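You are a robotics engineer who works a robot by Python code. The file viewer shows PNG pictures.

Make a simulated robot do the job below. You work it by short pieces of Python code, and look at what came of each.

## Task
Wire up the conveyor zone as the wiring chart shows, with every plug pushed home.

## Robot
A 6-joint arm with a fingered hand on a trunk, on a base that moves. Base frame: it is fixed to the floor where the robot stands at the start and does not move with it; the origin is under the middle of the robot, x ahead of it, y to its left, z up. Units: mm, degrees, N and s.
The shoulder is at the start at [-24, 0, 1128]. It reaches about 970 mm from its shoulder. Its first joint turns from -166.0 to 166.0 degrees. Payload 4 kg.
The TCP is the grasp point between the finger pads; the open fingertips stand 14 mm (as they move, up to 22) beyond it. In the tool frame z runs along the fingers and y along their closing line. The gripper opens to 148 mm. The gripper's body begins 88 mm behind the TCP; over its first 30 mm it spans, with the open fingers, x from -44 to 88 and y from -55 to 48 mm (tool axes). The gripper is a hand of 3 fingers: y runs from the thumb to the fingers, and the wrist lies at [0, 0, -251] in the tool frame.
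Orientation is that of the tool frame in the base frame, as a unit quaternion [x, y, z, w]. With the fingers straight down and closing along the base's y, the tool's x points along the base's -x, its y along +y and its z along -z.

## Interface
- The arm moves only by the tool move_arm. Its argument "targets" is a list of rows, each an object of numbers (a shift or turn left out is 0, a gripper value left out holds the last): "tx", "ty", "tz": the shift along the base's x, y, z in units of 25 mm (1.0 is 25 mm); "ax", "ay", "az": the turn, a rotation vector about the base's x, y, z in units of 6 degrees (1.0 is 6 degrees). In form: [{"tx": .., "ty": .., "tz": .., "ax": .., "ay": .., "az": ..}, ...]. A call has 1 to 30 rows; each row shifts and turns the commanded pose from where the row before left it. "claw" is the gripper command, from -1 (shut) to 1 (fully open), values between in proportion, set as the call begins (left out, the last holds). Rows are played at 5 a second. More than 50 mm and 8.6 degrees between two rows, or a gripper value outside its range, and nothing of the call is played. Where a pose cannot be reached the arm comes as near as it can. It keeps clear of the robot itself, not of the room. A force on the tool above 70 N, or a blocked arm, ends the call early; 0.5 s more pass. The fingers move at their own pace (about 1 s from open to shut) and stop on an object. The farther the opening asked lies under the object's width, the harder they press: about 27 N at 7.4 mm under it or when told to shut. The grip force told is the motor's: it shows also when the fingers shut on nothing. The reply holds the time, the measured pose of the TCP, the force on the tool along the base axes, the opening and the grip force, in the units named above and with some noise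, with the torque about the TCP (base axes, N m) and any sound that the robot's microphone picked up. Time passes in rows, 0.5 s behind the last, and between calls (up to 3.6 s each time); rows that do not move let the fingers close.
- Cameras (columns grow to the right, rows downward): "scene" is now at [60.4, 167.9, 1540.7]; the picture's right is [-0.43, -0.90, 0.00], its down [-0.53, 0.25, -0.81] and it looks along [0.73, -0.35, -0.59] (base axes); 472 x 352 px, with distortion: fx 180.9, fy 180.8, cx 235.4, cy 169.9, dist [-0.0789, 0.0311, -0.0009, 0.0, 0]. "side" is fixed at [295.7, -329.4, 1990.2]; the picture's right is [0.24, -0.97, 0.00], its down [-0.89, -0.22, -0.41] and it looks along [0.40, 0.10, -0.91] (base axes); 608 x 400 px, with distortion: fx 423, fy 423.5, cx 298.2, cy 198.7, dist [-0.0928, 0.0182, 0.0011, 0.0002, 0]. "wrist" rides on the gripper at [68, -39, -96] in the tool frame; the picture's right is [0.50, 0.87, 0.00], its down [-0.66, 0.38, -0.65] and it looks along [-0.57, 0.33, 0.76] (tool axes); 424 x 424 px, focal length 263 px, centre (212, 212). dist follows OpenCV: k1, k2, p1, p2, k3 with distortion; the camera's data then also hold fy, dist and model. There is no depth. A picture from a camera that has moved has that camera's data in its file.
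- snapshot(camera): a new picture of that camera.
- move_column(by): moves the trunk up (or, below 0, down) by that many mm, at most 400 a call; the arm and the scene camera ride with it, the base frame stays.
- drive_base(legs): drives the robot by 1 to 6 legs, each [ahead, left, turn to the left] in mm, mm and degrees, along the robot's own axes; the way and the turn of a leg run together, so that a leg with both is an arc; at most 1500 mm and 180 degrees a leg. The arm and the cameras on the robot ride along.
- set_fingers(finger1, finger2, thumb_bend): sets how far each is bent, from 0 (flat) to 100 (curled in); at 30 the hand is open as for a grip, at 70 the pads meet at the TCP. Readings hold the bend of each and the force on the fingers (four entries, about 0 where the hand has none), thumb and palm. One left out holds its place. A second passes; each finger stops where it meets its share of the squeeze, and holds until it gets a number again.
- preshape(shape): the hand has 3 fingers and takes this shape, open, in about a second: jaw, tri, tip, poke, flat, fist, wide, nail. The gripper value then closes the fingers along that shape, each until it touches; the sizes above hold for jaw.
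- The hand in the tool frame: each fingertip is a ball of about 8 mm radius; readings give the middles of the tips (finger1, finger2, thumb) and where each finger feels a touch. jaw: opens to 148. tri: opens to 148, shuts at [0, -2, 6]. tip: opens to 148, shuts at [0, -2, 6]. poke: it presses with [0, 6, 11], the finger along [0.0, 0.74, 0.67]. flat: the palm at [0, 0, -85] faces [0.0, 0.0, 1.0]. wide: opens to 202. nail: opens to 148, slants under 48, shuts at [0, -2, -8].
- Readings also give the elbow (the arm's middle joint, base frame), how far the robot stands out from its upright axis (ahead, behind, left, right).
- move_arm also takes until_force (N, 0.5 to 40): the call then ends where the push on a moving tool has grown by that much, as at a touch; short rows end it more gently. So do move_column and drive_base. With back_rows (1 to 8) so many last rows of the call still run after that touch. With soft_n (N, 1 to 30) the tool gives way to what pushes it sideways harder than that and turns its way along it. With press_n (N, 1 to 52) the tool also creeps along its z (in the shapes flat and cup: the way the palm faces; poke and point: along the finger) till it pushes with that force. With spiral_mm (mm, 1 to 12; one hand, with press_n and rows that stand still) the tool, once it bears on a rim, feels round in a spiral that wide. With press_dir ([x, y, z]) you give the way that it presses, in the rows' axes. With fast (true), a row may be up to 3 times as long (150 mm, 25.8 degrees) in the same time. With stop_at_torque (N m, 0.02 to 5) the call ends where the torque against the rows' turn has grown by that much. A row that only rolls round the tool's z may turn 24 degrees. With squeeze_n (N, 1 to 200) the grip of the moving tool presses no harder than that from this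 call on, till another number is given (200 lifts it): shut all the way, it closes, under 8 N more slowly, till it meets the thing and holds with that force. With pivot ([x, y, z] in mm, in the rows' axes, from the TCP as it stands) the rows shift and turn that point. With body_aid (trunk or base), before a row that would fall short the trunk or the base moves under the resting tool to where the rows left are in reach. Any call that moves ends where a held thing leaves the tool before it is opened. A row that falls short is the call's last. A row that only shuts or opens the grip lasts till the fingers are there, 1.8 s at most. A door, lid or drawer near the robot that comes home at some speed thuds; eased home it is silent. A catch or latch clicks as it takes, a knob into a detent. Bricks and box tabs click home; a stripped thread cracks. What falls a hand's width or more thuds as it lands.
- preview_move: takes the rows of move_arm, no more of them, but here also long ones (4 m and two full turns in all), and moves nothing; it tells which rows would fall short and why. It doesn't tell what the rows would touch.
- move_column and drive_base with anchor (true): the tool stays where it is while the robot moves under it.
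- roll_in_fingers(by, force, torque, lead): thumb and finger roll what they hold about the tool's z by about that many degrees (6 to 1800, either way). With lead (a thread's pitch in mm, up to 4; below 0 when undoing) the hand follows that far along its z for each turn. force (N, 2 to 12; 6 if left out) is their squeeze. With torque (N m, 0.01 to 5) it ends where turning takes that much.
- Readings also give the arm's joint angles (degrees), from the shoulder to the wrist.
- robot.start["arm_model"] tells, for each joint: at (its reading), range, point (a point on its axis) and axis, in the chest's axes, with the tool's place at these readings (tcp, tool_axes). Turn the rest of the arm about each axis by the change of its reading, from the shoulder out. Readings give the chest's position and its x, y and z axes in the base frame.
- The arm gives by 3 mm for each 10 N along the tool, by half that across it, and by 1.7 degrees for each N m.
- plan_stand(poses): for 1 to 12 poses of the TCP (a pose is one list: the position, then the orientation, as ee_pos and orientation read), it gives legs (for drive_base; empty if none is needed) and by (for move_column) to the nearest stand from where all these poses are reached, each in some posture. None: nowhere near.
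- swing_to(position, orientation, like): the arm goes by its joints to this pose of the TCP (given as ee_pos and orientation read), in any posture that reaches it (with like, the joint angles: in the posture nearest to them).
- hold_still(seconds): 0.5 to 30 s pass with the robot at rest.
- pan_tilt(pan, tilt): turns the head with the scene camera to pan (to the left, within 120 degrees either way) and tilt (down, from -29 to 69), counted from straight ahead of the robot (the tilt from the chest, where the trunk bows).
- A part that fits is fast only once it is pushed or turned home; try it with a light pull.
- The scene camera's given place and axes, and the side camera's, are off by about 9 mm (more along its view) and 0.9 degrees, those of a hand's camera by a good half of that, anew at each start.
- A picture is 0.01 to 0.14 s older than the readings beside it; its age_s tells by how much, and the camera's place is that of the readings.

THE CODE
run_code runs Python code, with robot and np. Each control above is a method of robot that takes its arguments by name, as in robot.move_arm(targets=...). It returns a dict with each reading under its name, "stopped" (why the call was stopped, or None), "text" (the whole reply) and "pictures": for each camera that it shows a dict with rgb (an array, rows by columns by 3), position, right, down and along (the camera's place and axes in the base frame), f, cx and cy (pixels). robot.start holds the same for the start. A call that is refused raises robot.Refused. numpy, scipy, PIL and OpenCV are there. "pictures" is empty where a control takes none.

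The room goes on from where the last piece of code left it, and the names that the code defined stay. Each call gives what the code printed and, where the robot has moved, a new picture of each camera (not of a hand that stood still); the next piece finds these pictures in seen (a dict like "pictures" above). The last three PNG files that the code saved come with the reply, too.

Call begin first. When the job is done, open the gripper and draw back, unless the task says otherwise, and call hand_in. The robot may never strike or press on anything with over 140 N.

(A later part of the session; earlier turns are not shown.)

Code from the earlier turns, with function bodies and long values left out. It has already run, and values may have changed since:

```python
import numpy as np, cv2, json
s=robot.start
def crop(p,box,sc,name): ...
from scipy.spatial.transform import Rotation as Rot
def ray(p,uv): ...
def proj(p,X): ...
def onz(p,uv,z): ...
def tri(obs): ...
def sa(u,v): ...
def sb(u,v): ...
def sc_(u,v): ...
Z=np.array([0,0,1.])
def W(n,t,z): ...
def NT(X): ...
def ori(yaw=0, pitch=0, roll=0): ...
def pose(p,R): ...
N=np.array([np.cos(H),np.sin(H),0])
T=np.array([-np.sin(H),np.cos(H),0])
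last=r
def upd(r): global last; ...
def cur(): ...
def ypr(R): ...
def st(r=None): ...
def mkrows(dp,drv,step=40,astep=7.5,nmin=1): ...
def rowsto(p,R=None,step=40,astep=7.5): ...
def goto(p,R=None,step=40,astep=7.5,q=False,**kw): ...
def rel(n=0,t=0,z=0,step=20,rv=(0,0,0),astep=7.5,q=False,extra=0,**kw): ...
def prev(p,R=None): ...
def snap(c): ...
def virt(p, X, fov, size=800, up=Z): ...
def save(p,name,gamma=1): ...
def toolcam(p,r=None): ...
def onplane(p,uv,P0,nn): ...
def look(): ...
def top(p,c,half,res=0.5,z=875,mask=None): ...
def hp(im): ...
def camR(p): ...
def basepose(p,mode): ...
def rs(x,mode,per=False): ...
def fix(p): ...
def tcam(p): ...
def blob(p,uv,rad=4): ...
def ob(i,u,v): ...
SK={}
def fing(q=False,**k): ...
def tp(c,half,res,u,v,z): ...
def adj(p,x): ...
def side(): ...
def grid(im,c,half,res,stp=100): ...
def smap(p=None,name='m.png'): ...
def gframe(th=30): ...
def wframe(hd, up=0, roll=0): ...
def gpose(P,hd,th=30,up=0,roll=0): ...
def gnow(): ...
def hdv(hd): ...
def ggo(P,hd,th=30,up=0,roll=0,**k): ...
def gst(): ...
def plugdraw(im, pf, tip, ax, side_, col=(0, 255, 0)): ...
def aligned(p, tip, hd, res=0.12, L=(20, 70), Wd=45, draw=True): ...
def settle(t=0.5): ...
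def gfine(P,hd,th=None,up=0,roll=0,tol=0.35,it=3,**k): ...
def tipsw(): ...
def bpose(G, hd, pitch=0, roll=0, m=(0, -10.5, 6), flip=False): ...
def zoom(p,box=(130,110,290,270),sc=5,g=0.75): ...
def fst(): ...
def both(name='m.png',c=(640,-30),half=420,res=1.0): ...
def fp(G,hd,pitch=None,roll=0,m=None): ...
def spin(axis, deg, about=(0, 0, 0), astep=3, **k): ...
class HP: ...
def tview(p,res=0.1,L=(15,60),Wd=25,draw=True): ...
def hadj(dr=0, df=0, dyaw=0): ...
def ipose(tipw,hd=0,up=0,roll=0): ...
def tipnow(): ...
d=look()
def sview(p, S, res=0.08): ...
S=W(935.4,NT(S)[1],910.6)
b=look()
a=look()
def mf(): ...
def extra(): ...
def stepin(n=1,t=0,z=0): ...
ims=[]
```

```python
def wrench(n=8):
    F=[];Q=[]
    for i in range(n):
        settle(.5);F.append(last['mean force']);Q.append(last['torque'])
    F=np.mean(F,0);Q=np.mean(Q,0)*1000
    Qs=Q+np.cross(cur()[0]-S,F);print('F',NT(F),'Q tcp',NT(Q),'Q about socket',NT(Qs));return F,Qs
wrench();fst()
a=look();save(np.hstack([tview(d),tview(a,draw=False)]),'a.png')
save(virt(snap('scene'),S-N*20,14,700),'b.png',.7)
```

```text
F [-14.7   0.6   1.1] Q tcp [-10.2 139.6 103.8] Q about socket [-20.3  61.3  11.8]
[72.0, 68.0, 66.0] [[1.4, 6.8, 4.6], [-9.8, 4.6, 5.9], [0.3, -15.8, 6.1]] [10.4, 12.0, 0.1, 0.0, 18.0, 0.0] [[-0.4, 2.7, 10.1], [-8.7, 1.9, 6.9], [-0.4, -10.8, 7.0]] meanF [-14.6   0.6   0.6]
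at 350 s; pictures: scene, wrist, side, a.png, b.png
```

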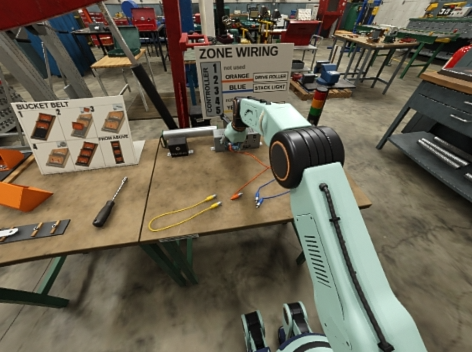

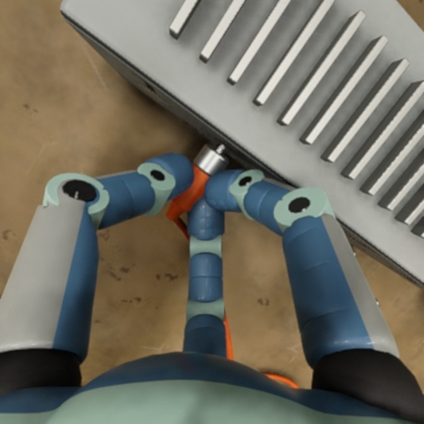

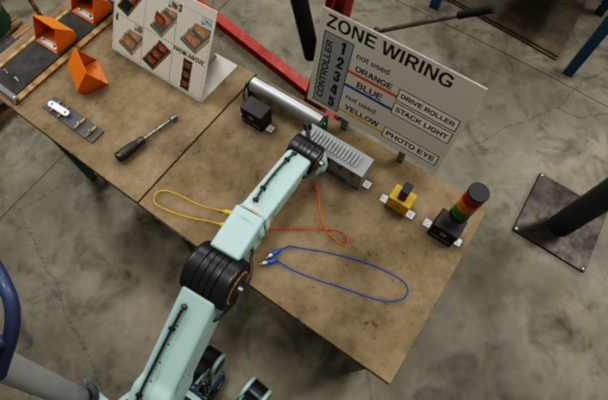

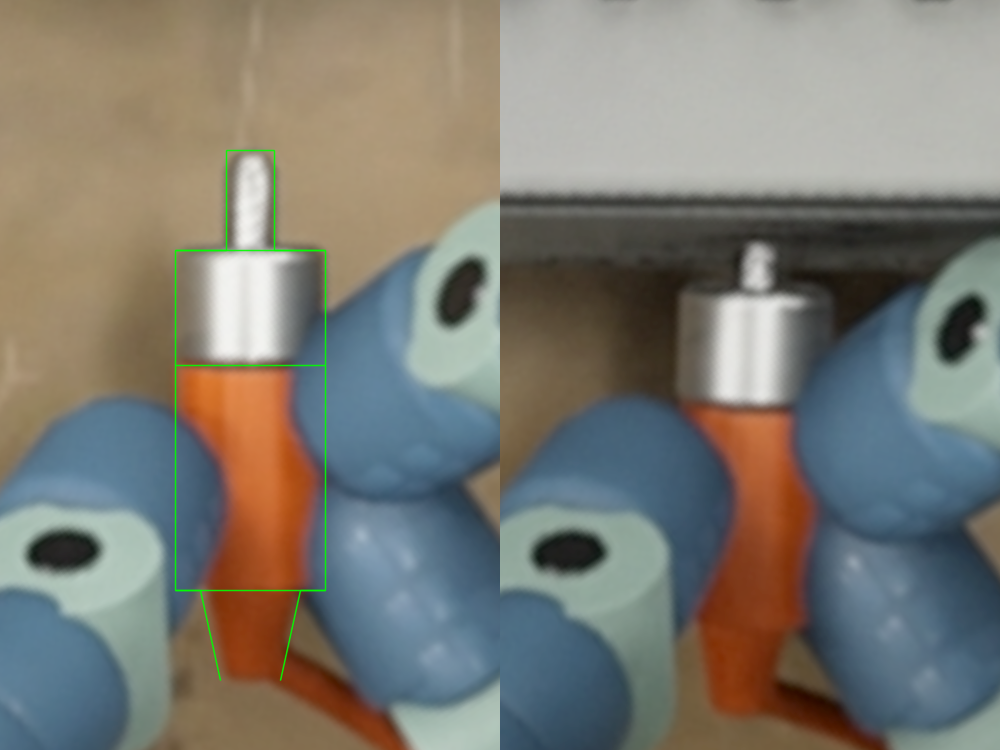

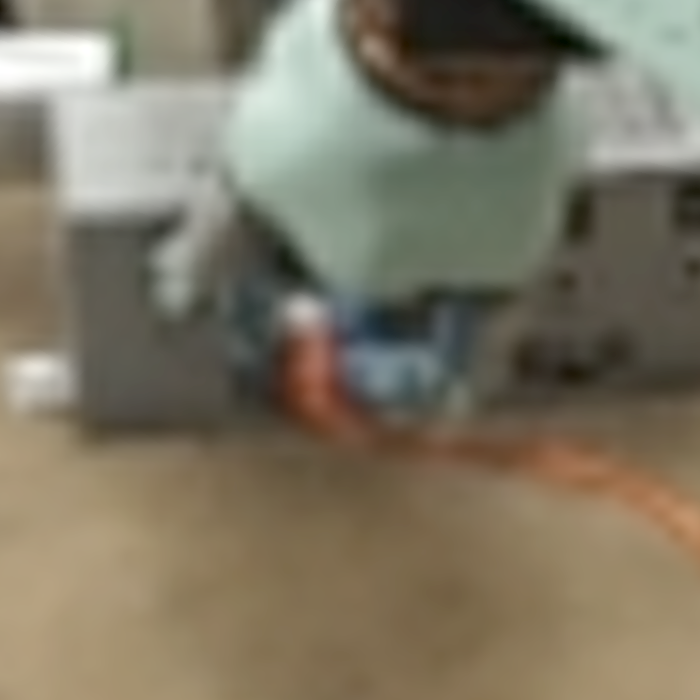

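```python
ims=[]
def cview(p=None): return tview(p or snap('wrist'),res=0.08,L=(5,45),Wd=15,draw=False)
ims.append(cview())
for i in range(3):
    stepin(0,-0.3,1.2);wrench(4);ims.append(cview())
fst();save(np.hstack(ims),'a.png')
```

```text
F [-14.2   1.1   0.5] tip [945.1 102.8 910.3] ff [10.2, 11.6] 17.6 None {}
F [-13.5   1.2   0.5] Q tcp [35.9 73.  80. ] Q about socket [ 25.   -9.2 -14.4]
F [-11.6   1.2   0.1] tip [946.3 101.6 913.2] ff [11.7, 10.9] 16.4 None {}
F [-11.8   1.1   0.5] Q tcp [21.9  5.8 75. ] Q about socket [  8.1 -98.  -21.7]
F [-11.8   1.3   0.3] tip [946.3 102.  913.4] ff [11.8, 10.8] 15.8 None {}
F [-9.8  0.6  2.2] Q tcp [ 44.9 -12.   52.5] Q about socket [  22.  -109.1  -24.5]
[74.0, 69.0, 70.0] [[1.2, 0.7, 2.5], [-9.8, 4.4, 6.1], [0.2, -12.2, 8.7]] [0.1, 8.4, 0.0, 0.0, 14.0, 0.1] [None, [-7.4, 0.1, 11.0], [-0.7, -9.0, 11.6]] meanF [-7.2 -1.   5.8]
at 360 s; pictures: scene, wrist, side, a.png
```

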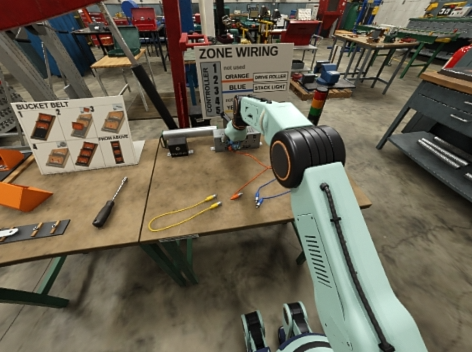

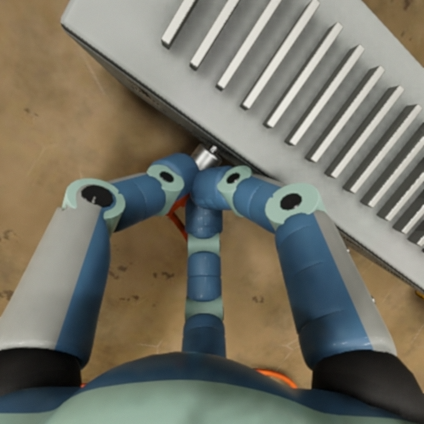

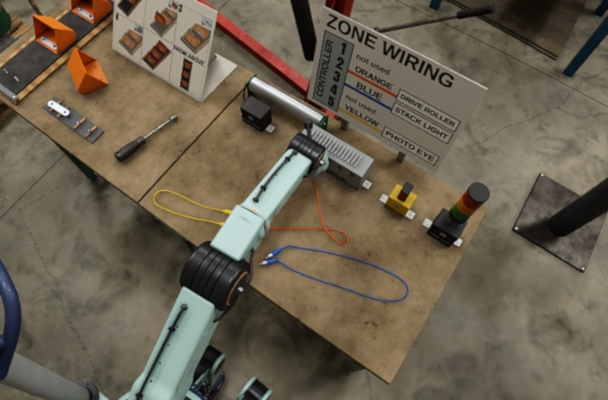

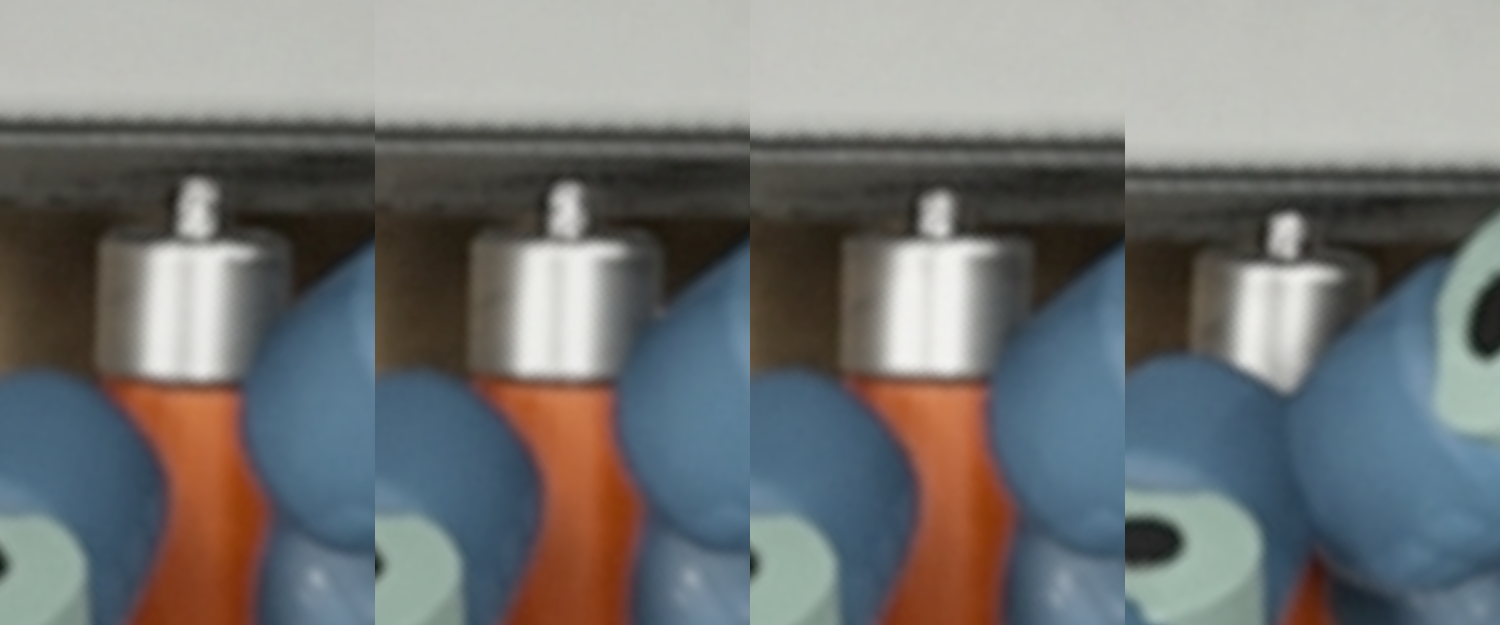

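```python
fing(finger1=65,finger2=65,thumb_bend=58);fst();a=look()
save(np.hstack([tview(d),tview(a,draw=False)]),'a.png');print(tipnow())
```

```text
{'finger1': 65, 'finger2': 65, 'thumb_bend': 58} [73.0, 66.0, 57.0] [[1.9, 1.2, 0.9], [-15.7, 7.1, 4.6], [0.5, -37.3, 8.3]] d 39.2 [14.1, 0.1, 0.1, 0.1, 0.0, 0.0] 6.9
[73.0, 66.0, 57.0] [[1.9, 1.2, 0.9], [-15.7, 7.1, 4.6], [0.5, -37.3, 8.3]] [14.1, 0.1, 0.1, 0.1, 0.0, 0.0] [[30.8, 14.7, -16.2], None, None] meanF [-11.4   0.    2.8]
(array([947.2, 101.4, 916. ]), array([-0.2,  0.2]))
at 363 s; pictures: scene, wrist, side, a.png
```

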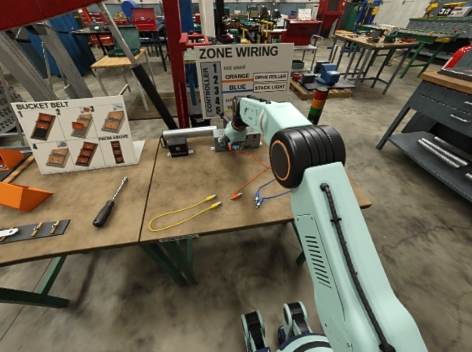

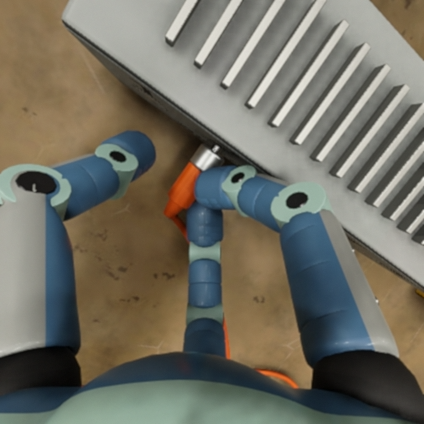

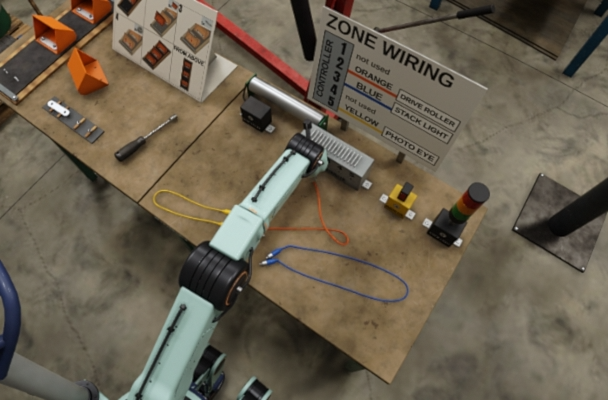

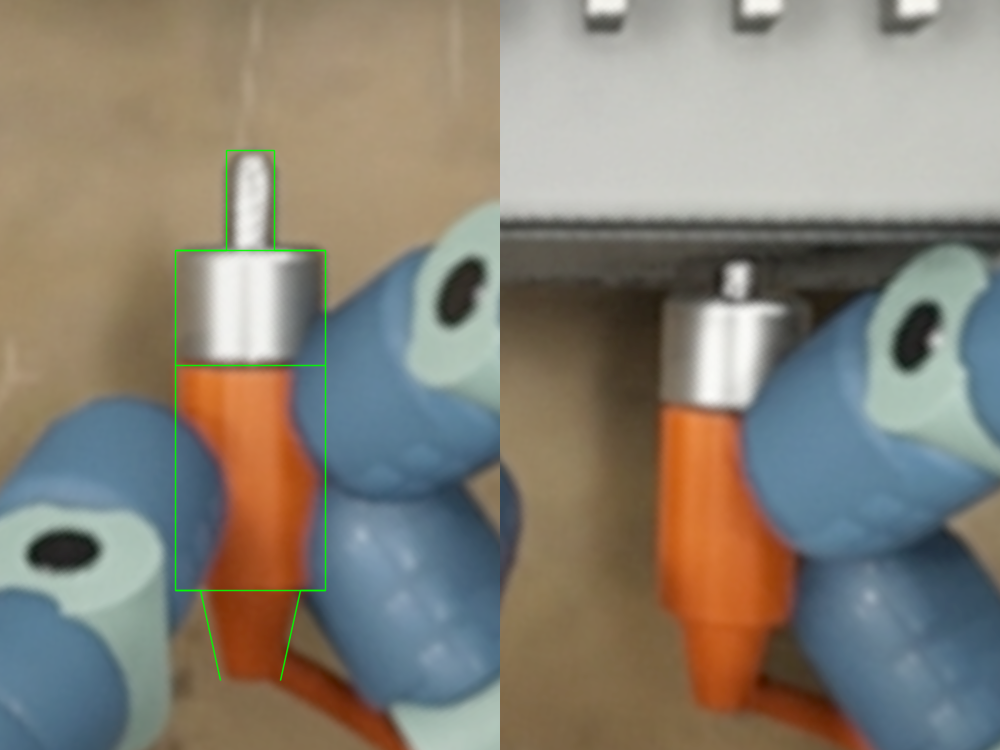

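```python
rel(n=-8,z=8,step=3);fst()
rel(n=-20,z=25,step=8);settle();a=look()
save(aligned(fix(a),S+N*6,0)[0],'a.png');both()
def cori(pitch=70,hd=0,spin_=0):
    # finger 1 on top
    return ori(hd,pitch)*Rot.from_euler('z',150+spin_,degrees=True)
R=cori();print([NT(R.apply(v)).round(2).tolist() for v in([.866,.5,0],[0,0,1],[68,-39,-96])])
print(robot.preview_move(targets=rowsto(W(860,100,960),R,100,8))['text'],last['joint angles'])
```

```text
t 363.8 ntz [906.4  94.  927.5] ypr [-172.4  -24.8   -4.7] F [-6.   1.1 -0.6] Tq [ 33. -84. -60.] w 29.0 gf 3.2 stop None {'touch': [[35.3, 16.9, -9.8], None, None]}
[70.0, 66.0, 57.0] [[10.4, 5.8, 1.9], [-15.7, 7.1, 4.6], [0.5, -37.3, 8.3]] [5.4, 0.1, 0.1, 0.1, 0.0, 0.0] [[35.3, 16.9, -9.8], None, None] meanF None
t 365.3 ntz [887.8  93.6 954.9] ypr [-172.4  -24.8   -4.7] F [-0.   0.1 -0.5] Tq [-33.  30.  20.] w 31.6 gf 0.1 stop None {}
[[0.34, -0.0, 0.94], [0.94, 0.0, -0.34], [-76.74, 67.77, 69.85]]
would fall short: row 5, 6, 7 (row 5: the arm can't take that pose from this posture; short by 4.0 mm and 6.0 degrees; another posture of the arm reaches the last pose; with body_aid the robot looks for a place from which the rows are in reach)
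fingertips at the last pose, as now bent (base frame): [[851.0, -222.0, 977.0], [834.0, -234.0, 949.0], [847.0, -194.0, 942.0]] [-5.3, 36.4, 0.0, 61.2, 5.8, 47.0, 85.8]
at 366 s; pictures: scene, wrist, side, a.png, m.png
```

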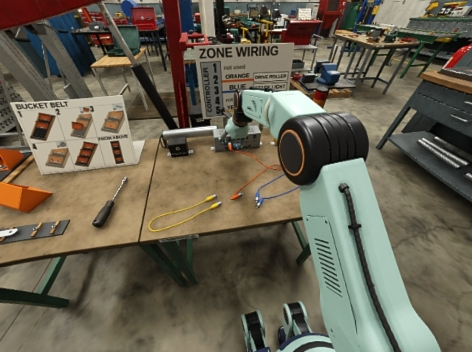

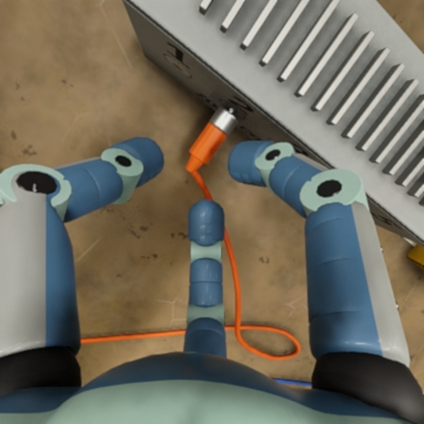

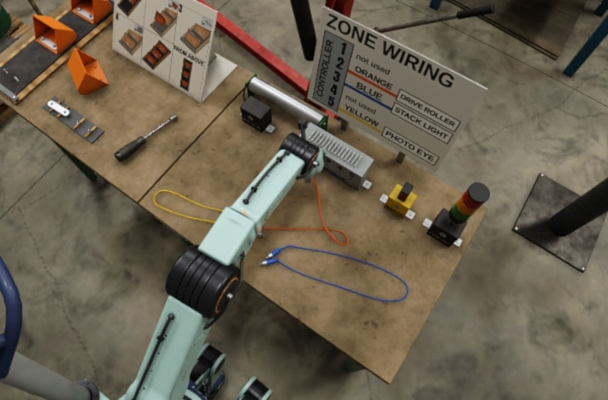

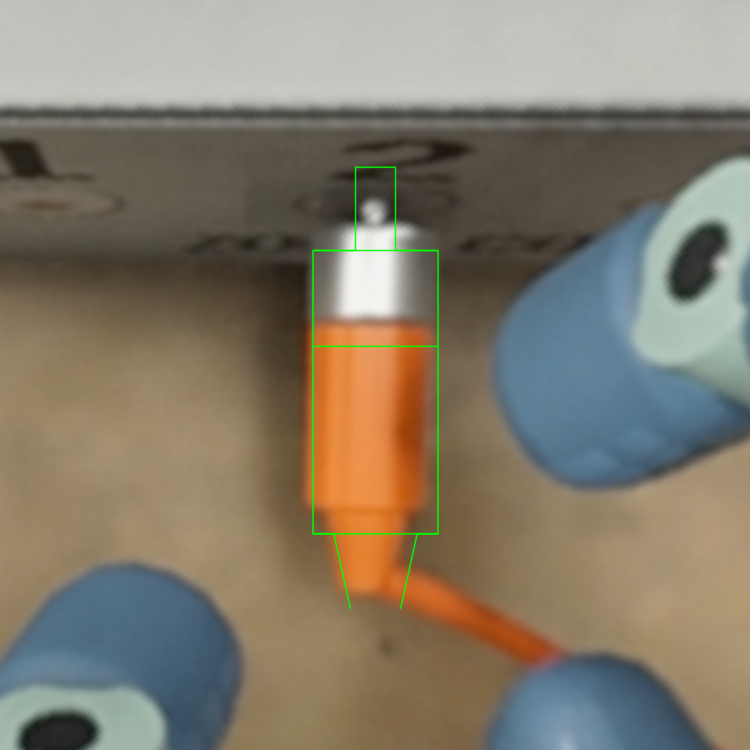

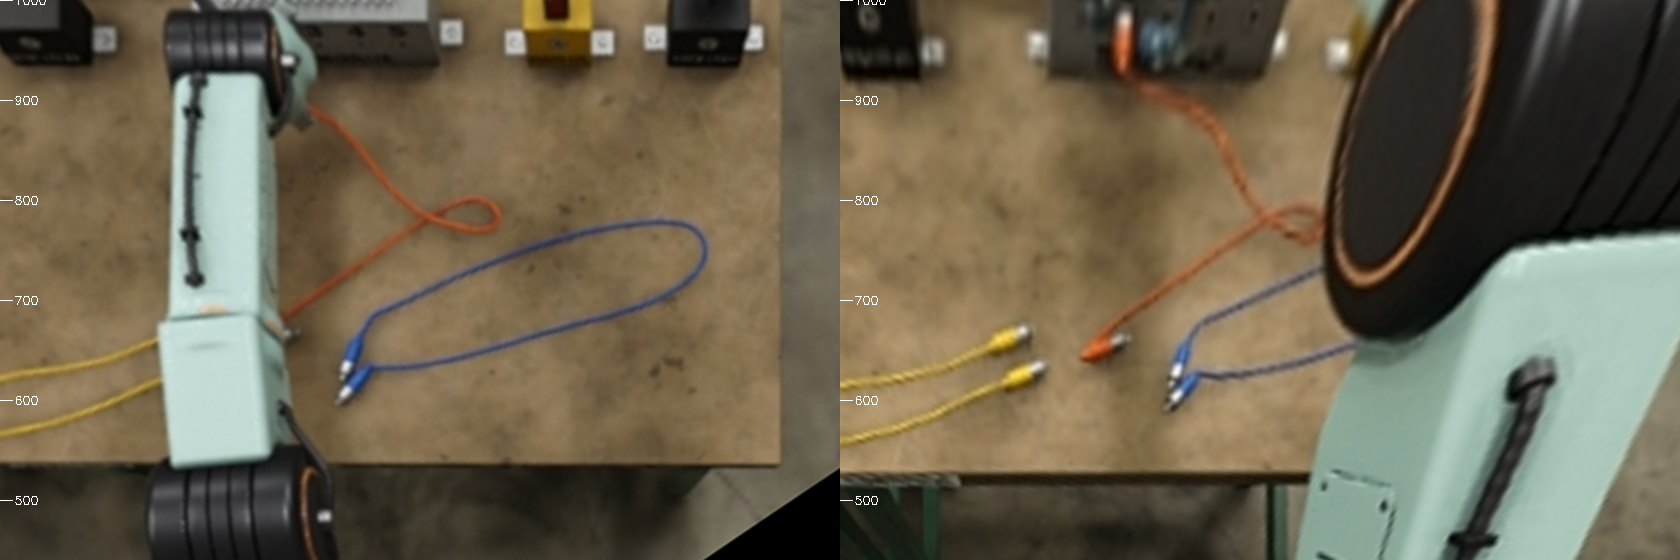

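```python
goto(W(820,60,1000),ori(0,25)*Rot.from_euler('z',170,degrees=True))
goto(W(800,8,1000),cori(25));settle();print(last['joint angles'])
print(robot.preview_move(targets=rowsto(W(800,8,1000),cori(70),100,4))['text'])
```

```text
t 367.3 ntz [819.8  59.5 999. ] ypr [-170.7  -25.     3.9] F [0.1 0.3 0.5] Tq [-22.  56.  30.] w 31.1 gf 0.0 stop None {}
t 368.4 ntz [ 799.9    8.7 1001.8] ypr [-152.5  -21.8   12.2] F [-0.5  0.5 -0.7] Tq [ -4.   9. -20.] w 31.1 gf 0.1 stop None {}
[-0.5, 18.6, 0.0, 84.7, -1.1, 41.3, 61.8]
every row is in reach
fingertips at the last pose, as now bent (base frame): [[762.0, -287.0, 1017.0], [745.0, -298.0, 988.0], [758.0, -258.0, 981.0]]
at 369 s; pictures: scene, wrist, side
```

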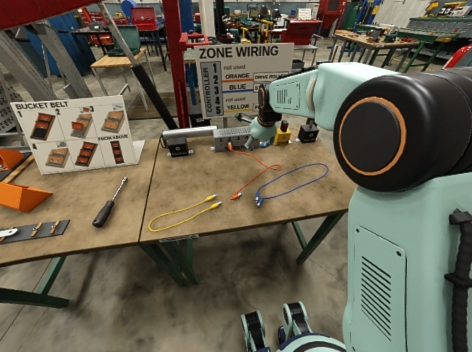

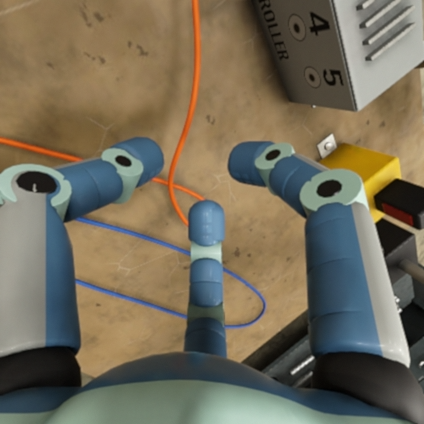

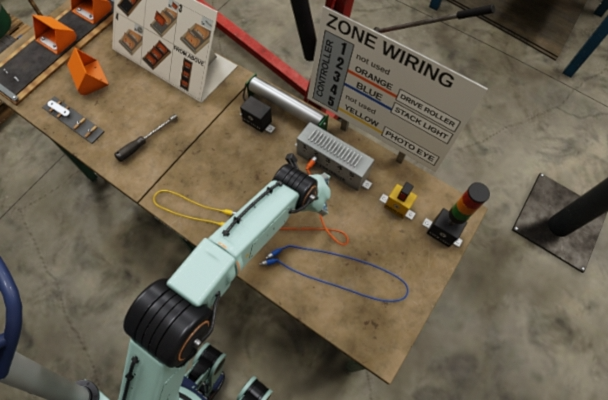

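```python
goto(W(800,8,1000),cori(70),astep=4);settle();print(last['joint angles'],last['elbow'])
upd(robot.preshape(shape='tip'))
upd(robot.move_arm(targets=[dict(tx=0.)]*4,claw=-0.55));fst()
prev(W(855,100,935),cori(70))
goto(W(850,100,945),cori(70),step=15);settle();print(last['joint angles'],tipsw())
a=fix(look());save(virt(a,S-N*20,45),'a.png',.8)
save(np.hstack([virt(side(),S-N*100,22,700)['rgb'],virt(snap('scene'),S-N*100,36,700)['rgb']]),'b.png')
```

```text
t 371.6 ntz [799.8   6.6 998.4] ypr [-169.1  -67.4   27.9] F [-0.6  0.1 -0.8] Tq [ 27. -43.  10.] w 31.1 gf 0.0 stop None {}
[-0.5, 14.3, 0.0, 121.1, 1.6, -36.1, 59.0] [315.5, -121.8, 1349.6]
[61.0, 61.0, 61.0] [[20.6, 12.5, 5.3], [-21.0, 11.8, 5.8], [0.6, -25.3, 6.4]] [0.0, 0.0, 0.1, 0.0, 0.0, 0.0] None meanF [ 0.1 -0.  -0. ]
every row is in reach
fingertips at the last pose, as now bent (base frame): [[847.0, -222.0, 955.0], [827.0, -237.0, 921.0], [842.0, -197.0, 921.0]]
t 378.1 ntz [849.1 101.3 943.8] ypr [-168.6  -67.1   28. ] F [ 0.4 -0.   0.6] Tq [ -6. -13.  10.] w 33.4 gf 0.1 stop None {}
[-11.8, 27.0, 0.0, 109.7, 18.9, -38.8, 47.1] [[862.6 100.5 964.2]
 [850.7  80.3 929.8]
 [851.  123.3 929.8]]
at 379 s; pictures: scene, wrist, side, a.png, b.png
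```

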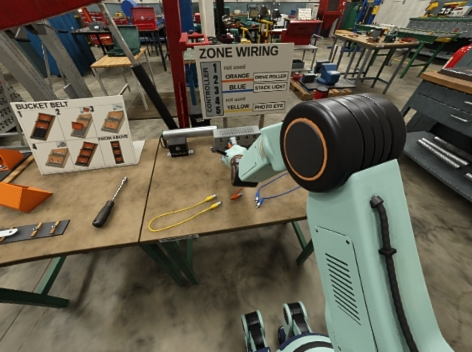

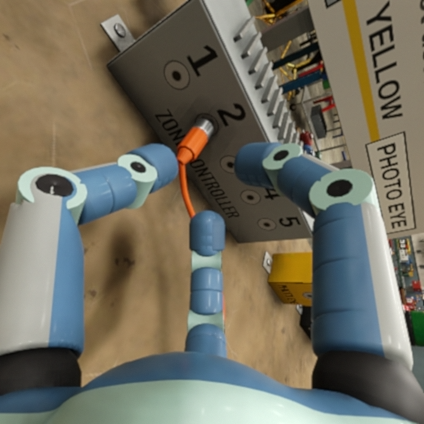

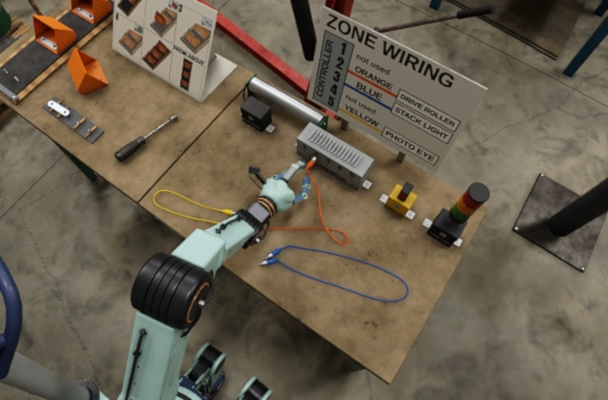

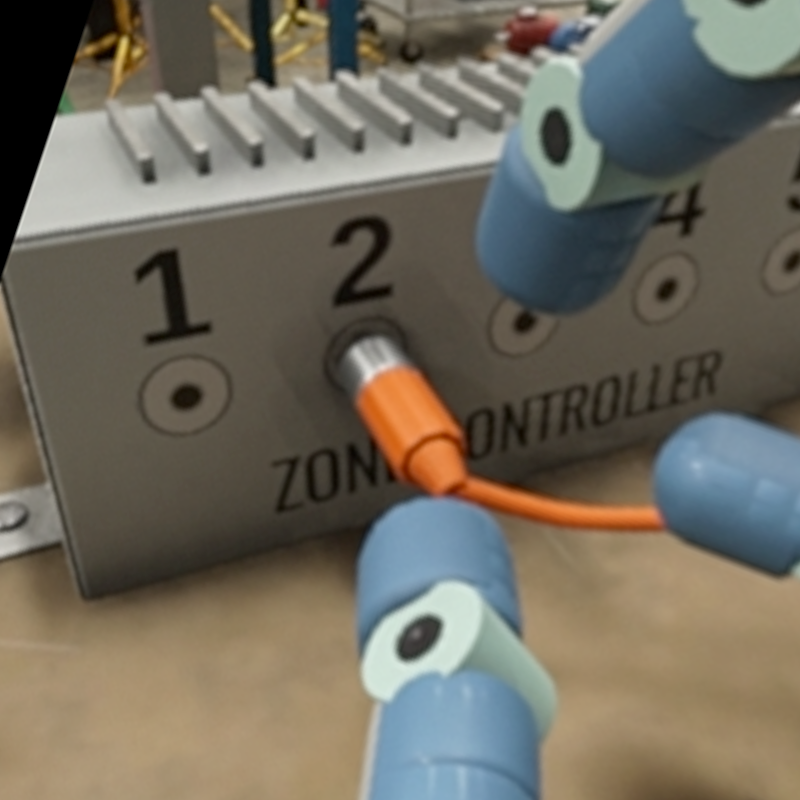

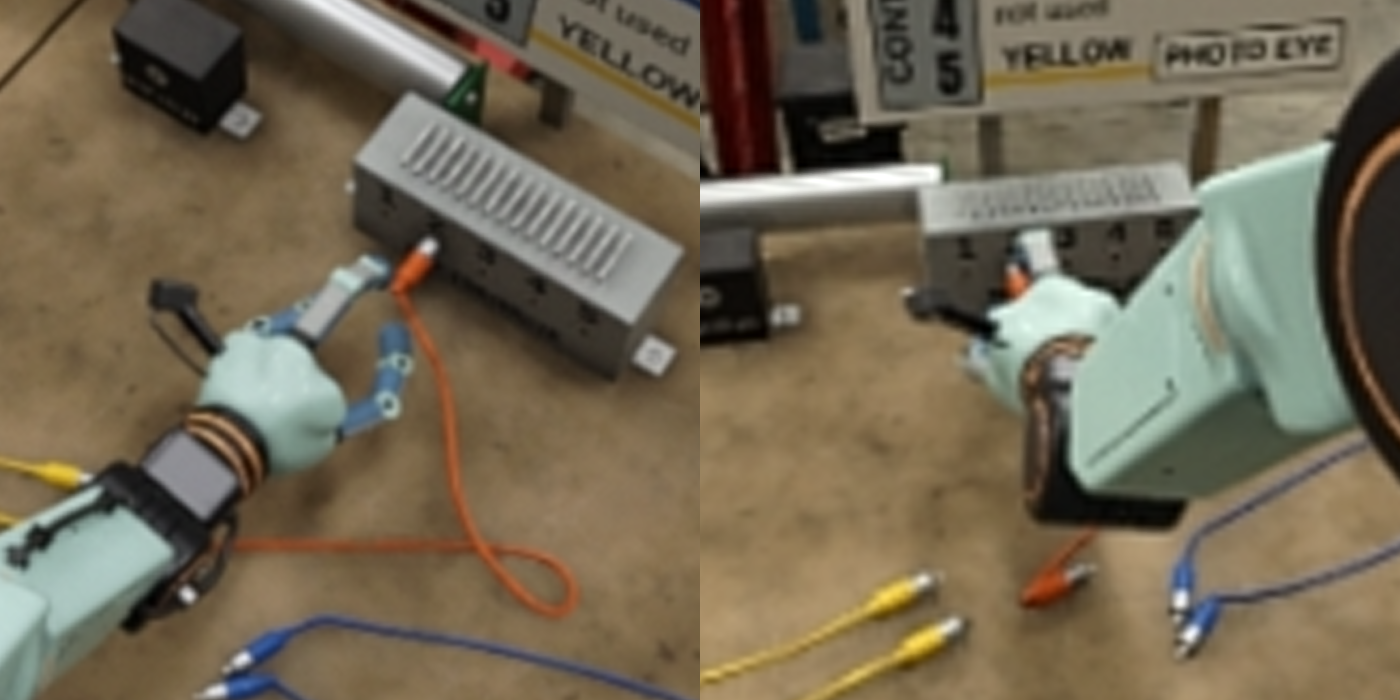

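```python
v=virt(a,S-N*20,45)
for uv in[(445,480),(434,459),(366,360)]:print(NT(onplane(v,uv,S+T*1.0,T)))
print(NT(onplane(v,(185,396),S,N)),NT(SK['1']))
def cpose(P,pitch=70,hd=0,spin_=0):
    R=cori(pitch,hd,spin_);return P-R.apply([0,0,6]),R
goto(*cpose(S-N*29+Z*25),step=10,until_force=4);settle()
goto(*cpose(S-N*28+Z*(-3)+T*.7),step=4,until_force=4);settle();fst();print(tipsw())
a=fix(look());save(virt(a,S-N*25,45),'a.png',.8)
```

```text
[892.2 101.5 907. ]
[897.1 101.5 908.6]
[931.3 101.5 911.5]
[935.4 140.1 910.1] [935.7 140.7 910.5]
t 381.7 ntz [902.3  98.8 938.7] ypr [-168.4  -67.    28.4] F [ 0.2  0.2 -0.5] Tq [-2. 32.  0.] w 33.4 gf 0.0 stop None {}
t 384.2 ntz [902.9 101.  909.8] ypr [-168.9  -67.1   28.1] F [ 0.4 -0.6 -0.2] Tq [-18.  47.  20.] w 33.4 gf 0.1 stop None {}
[61.0, 61.0, 61.0] [[20.6, 12.5, 5.3], [-21.0, 11.8, 5.8], [0.6, -25.3, 6.4]] [0.0, 0.1, 0.0, 0.0, 0.0, 0.0] None meanF [-0.   0.2  0.3]
[[916.2 100.6 930.6]
 [904.2  80.4 896.3]
 [904.8 123.3 896.2]]
at 385 s; pictures: scene, wrist, side, a.png
```

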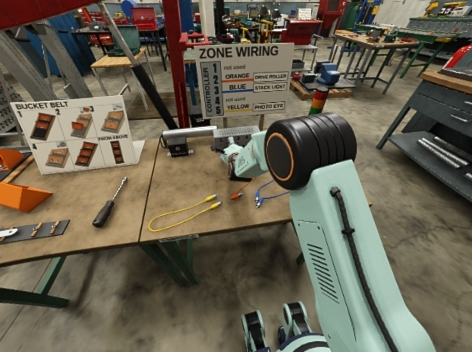

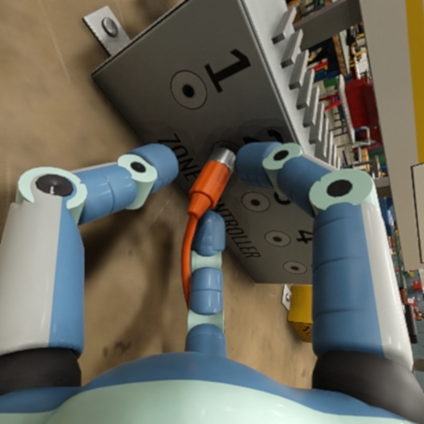

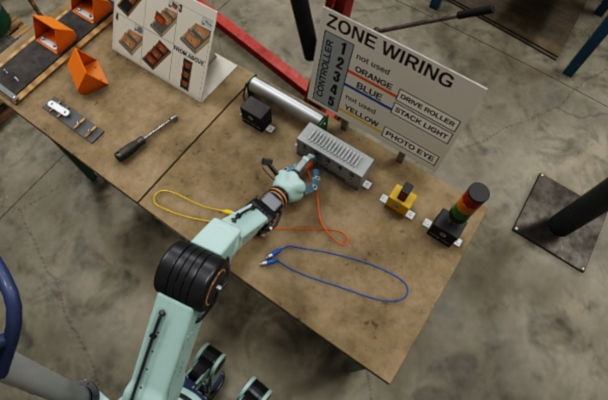

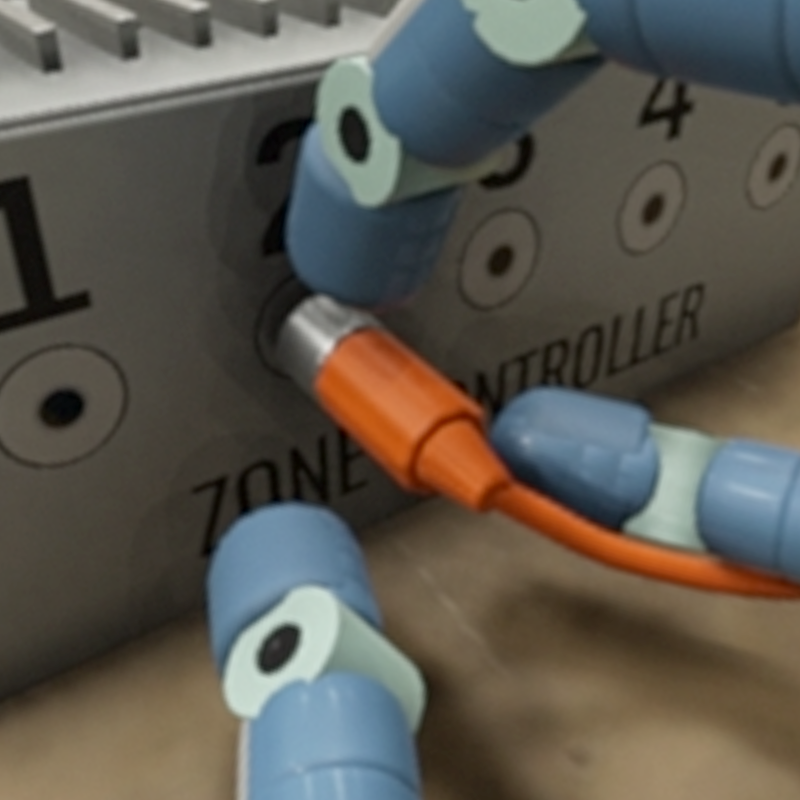

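```python
upd(robot.move_arm(targets=[dict(tx=0.)]*8,claw=-1,squeeze_n=25));settle(1);fst();print(last['gripper_force'],tipsw());wrench(3)
a=fix(look());save(virt(a,S-N*25,45),'a.png',.8)
```

```text
[67.0, 69.0, 68.0] [[13.1, 7.0, 5.2], [-8.2, 6.8, 5.4], [-0.5, -10.3, 4.8]] [23.6, 20.1, 0.0, 0.0, 22.0, 0.1] [[8.9, 5.1, 7.9], [-4.8, 3.4, 4.1], [1.3, -5.9, 4.4]] meanF [1.5 0.7 2.7]
24.9 [[912.9 101.4 922.6]
 [906.8  90.9 905.1]
 [905.5 109.5 903.5]]
F [1.4 0.6 2.8] Q tcp [  -0.4 -118.2   10. ] Q about socket [  0.9 -26.8 -10.8]
at 391 s; pictures: scene, wrist, side, a.png
```

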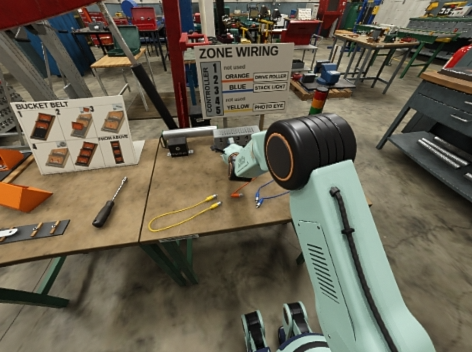

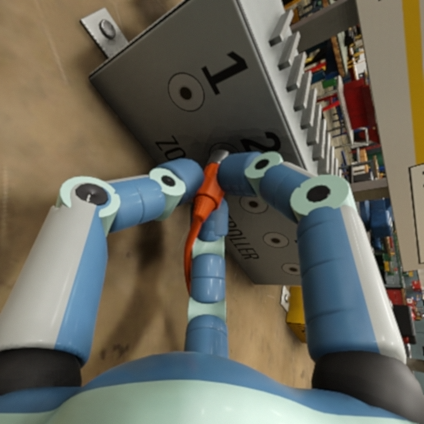

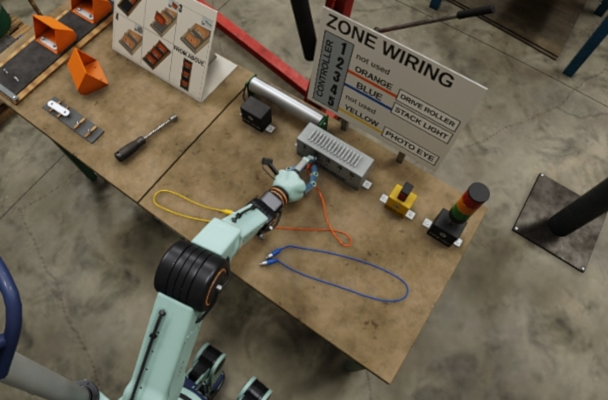

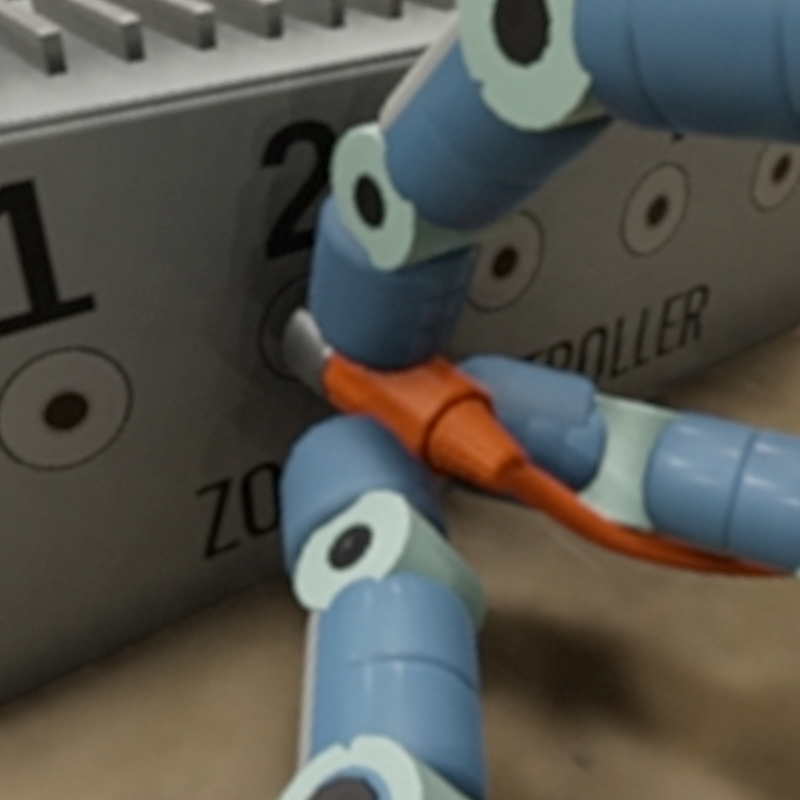

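```python
known=('time_s','ee_pos','orientation','contact_force','mean force','torque','gripper_','shape','bend','finger','touch','joint','elbow','trunk','robot x','stands','chest','head')
def snd(): return [l for l in last['text'].split('\n') if not l.startswith(known)]
def push(n=1,t=0,z=0):
    upd(robot.move_arm(targets=mkrows(W(n,t,z),np.zeros(3),step=1)+[dict(tx=0.)]*4))
    tw=tipsw().mean(0)
    print('F',mf(),'tcp',NT(cur()[0]),'tips',tw,'ff',[last['finger forces'][i] for i in(0,1,4)],snd())
ims=[]
for i in range(10):
    push(1.0);ims.append(zoom(snap('wrist'),(175,125,255,215),sc=4))
    if mf()[0]<-22 or snd():break
save(np.hstack(ims[::2]+ims[-1:]),'a.png')
```

```text
F [1.6 0.4 2.7] tcp [902.9 100.9 910.4] tips [908.4 100.6 910.4] ff [23.6, 20.3, 22.0] []
F [0.5 0.2 2.5] tcp [902.9 100.9 910.4] tips [908.4 100.6 910.4] ff [23.9, 20.4, 22.1] []
F [-1.6  0.5  3.1] tcp [903.1 100.8 910.5] tips [908.5 100.6 910.5] ff [24.3, 20.7, 22.5] []
F [-3.9  0.7  3.1] tcp [903.2 100.8 910.7] tips [908.6 100.5 910.7] ff [24.9, 21.0, 23.0] []
F [-5.9  0.5  3.1] tcp [903.1 102.3 909.7] tips [908.  101.9 909.5] ff [25.2, 21.4, 23.6] []
F [-6.3  0.6  3.1] tcp [903.1 102.3 909.7] tips [908.  101.9 909.5] ff [25.2, 21.4, 23.6] []
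F [-8.4  1.   3.2] tcp [903.3 102.1 909.9] tips [908.2 101.3 909.6] ff [25.7, 21.8, 24.3] []
F [-10.1   1.1   3.3] tcp [903.6 100.4 910.5] tips [908.4  99.6 910.2] ff [25.7, 22.2, 24.8] []
F [-10.2   0.1   3.2] tcp [906.4 101.9 910.3] tips [911.2 101.2 910. ] ff [25.5, 22.7, 24.5] ['heard: snap']
at 401 s; pictures: scene, wrist, side, a.png
```

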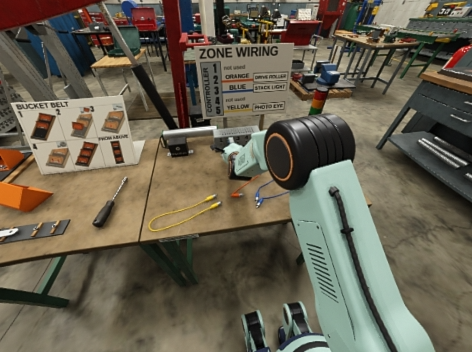

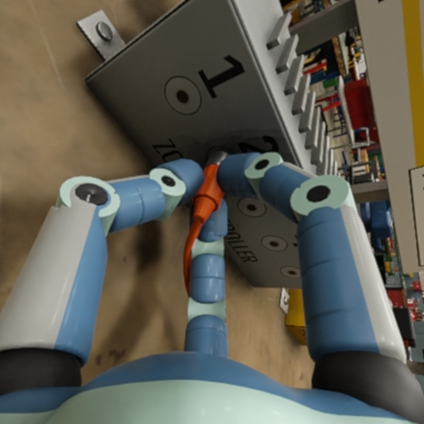

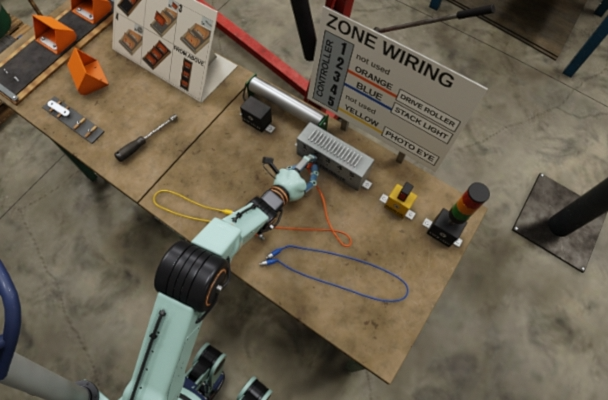

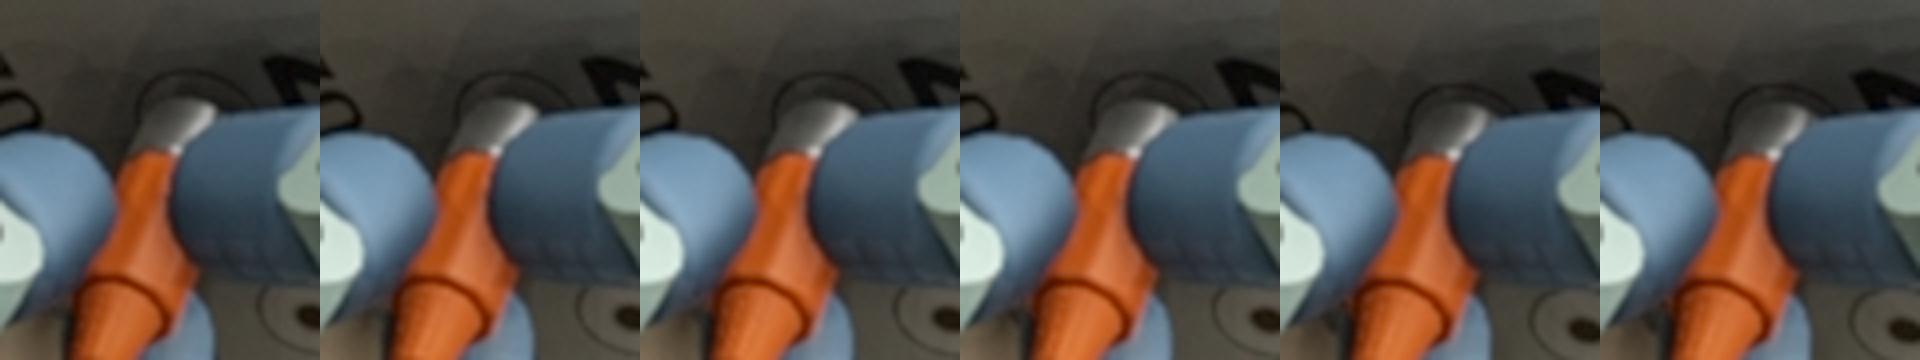

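```python
for i in range(3):
    push(1.0)
    if mf()[0]<-15:break
for i in range(12):
    push(-1.5)
    if mf()[0]>3.5:break
push(3)
upd(robot.move_arm(targets=[dict(tx=0.)]*6,claw=-0.55));fst();print(snd())
rel(n=-4,z=25,step=5,until_force=4);rel(n=-40,z=15,step=10);settle()
a=fix(look());save(virt(a,S-N*25,45),'a.png',.8)
```

```text
F [-10.1  -0.1   3.1] tcp [907.1 101.2 910.8] tips [911.9 100.2 910.5] ff [25.3, 22.9, 24.4] []
F [-12.5   1.1   3.3] tcp [907.3 100.9 910.8] tips [912.1 100.3 910.2] ff [26.2, 23.1, 25.6] []
F [-12.7   1.1   3.3] tcp [907.3 100.9 910.8] tips [912.1 100.3 910.2] ff [26.2, 23.1, 25.4] []
F [-11.1   1.1   3.1] tcp [907.3 100.8 910.8] tips [912.  100.2 910.2] ff [26.1, 22.7, 25.3] []
F [-6.5  1.1  2.9] tcp [907.1 100.8 910.7] tips [911.9 100.3 910.1] ff [25.5, 22.6, 24.6] []
F [-3.9  2.2  2.5] tcp [906.2 100.8 910.2] tips [910.9 100.2 909.6] ff [25.5, 21.9, 24.9] []
F [-1.7  2.2  3. ] tcp [906.1 100.6 910.1] tips [910.9 100.1 910. ] ff [25.2, 21.8, 24.6] []
F [2.1 0.7 2.9] tcp [905.8 100.8 910. ] tips [910.6 100.3 909.9] ff [24.8, 21.7, 23.2] []
F [4.5 0.7 2.6] tcp [905.7 101.  910. ] tips [910.4 100.4 909.9] ff [24.5, 21.8, 22.4] []
F [0.1 0.4 2.8] tcp [905.9 101.1 910.1] tips [910.6 100.5 910. ] ff [25.1, 21.9, 23.1] []
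[61.0, 61.0, 61.0] [[20.8, 11.8, 6.5], [-21.4, 13.6, 6.2], [0.4, -24.8, 6.1]] [0.0, 0.0, 0.0, 0.0, 0.1, 0.1] None meanF [0.3 0.2 1. ]
[]
t 417.0 ntz [903.9 100.5 934.8] ypr [-168.4  -66.9   27.9] F [ 0.5 -0.  -0.1] Tq [ -9.  -4. -30.] w 33.0 gf 0.1 stop None {}
t 418.4 ntz [862.7 100.9 948.6] ypr [-168.9  -67.1   28.1] F [-0.8  0.1 -0.3] Tq [43. 27. 30.] w 33.0 gf 0.1 stop None {}
at 419 s; pictures: scene, wrist, side, a.png
```

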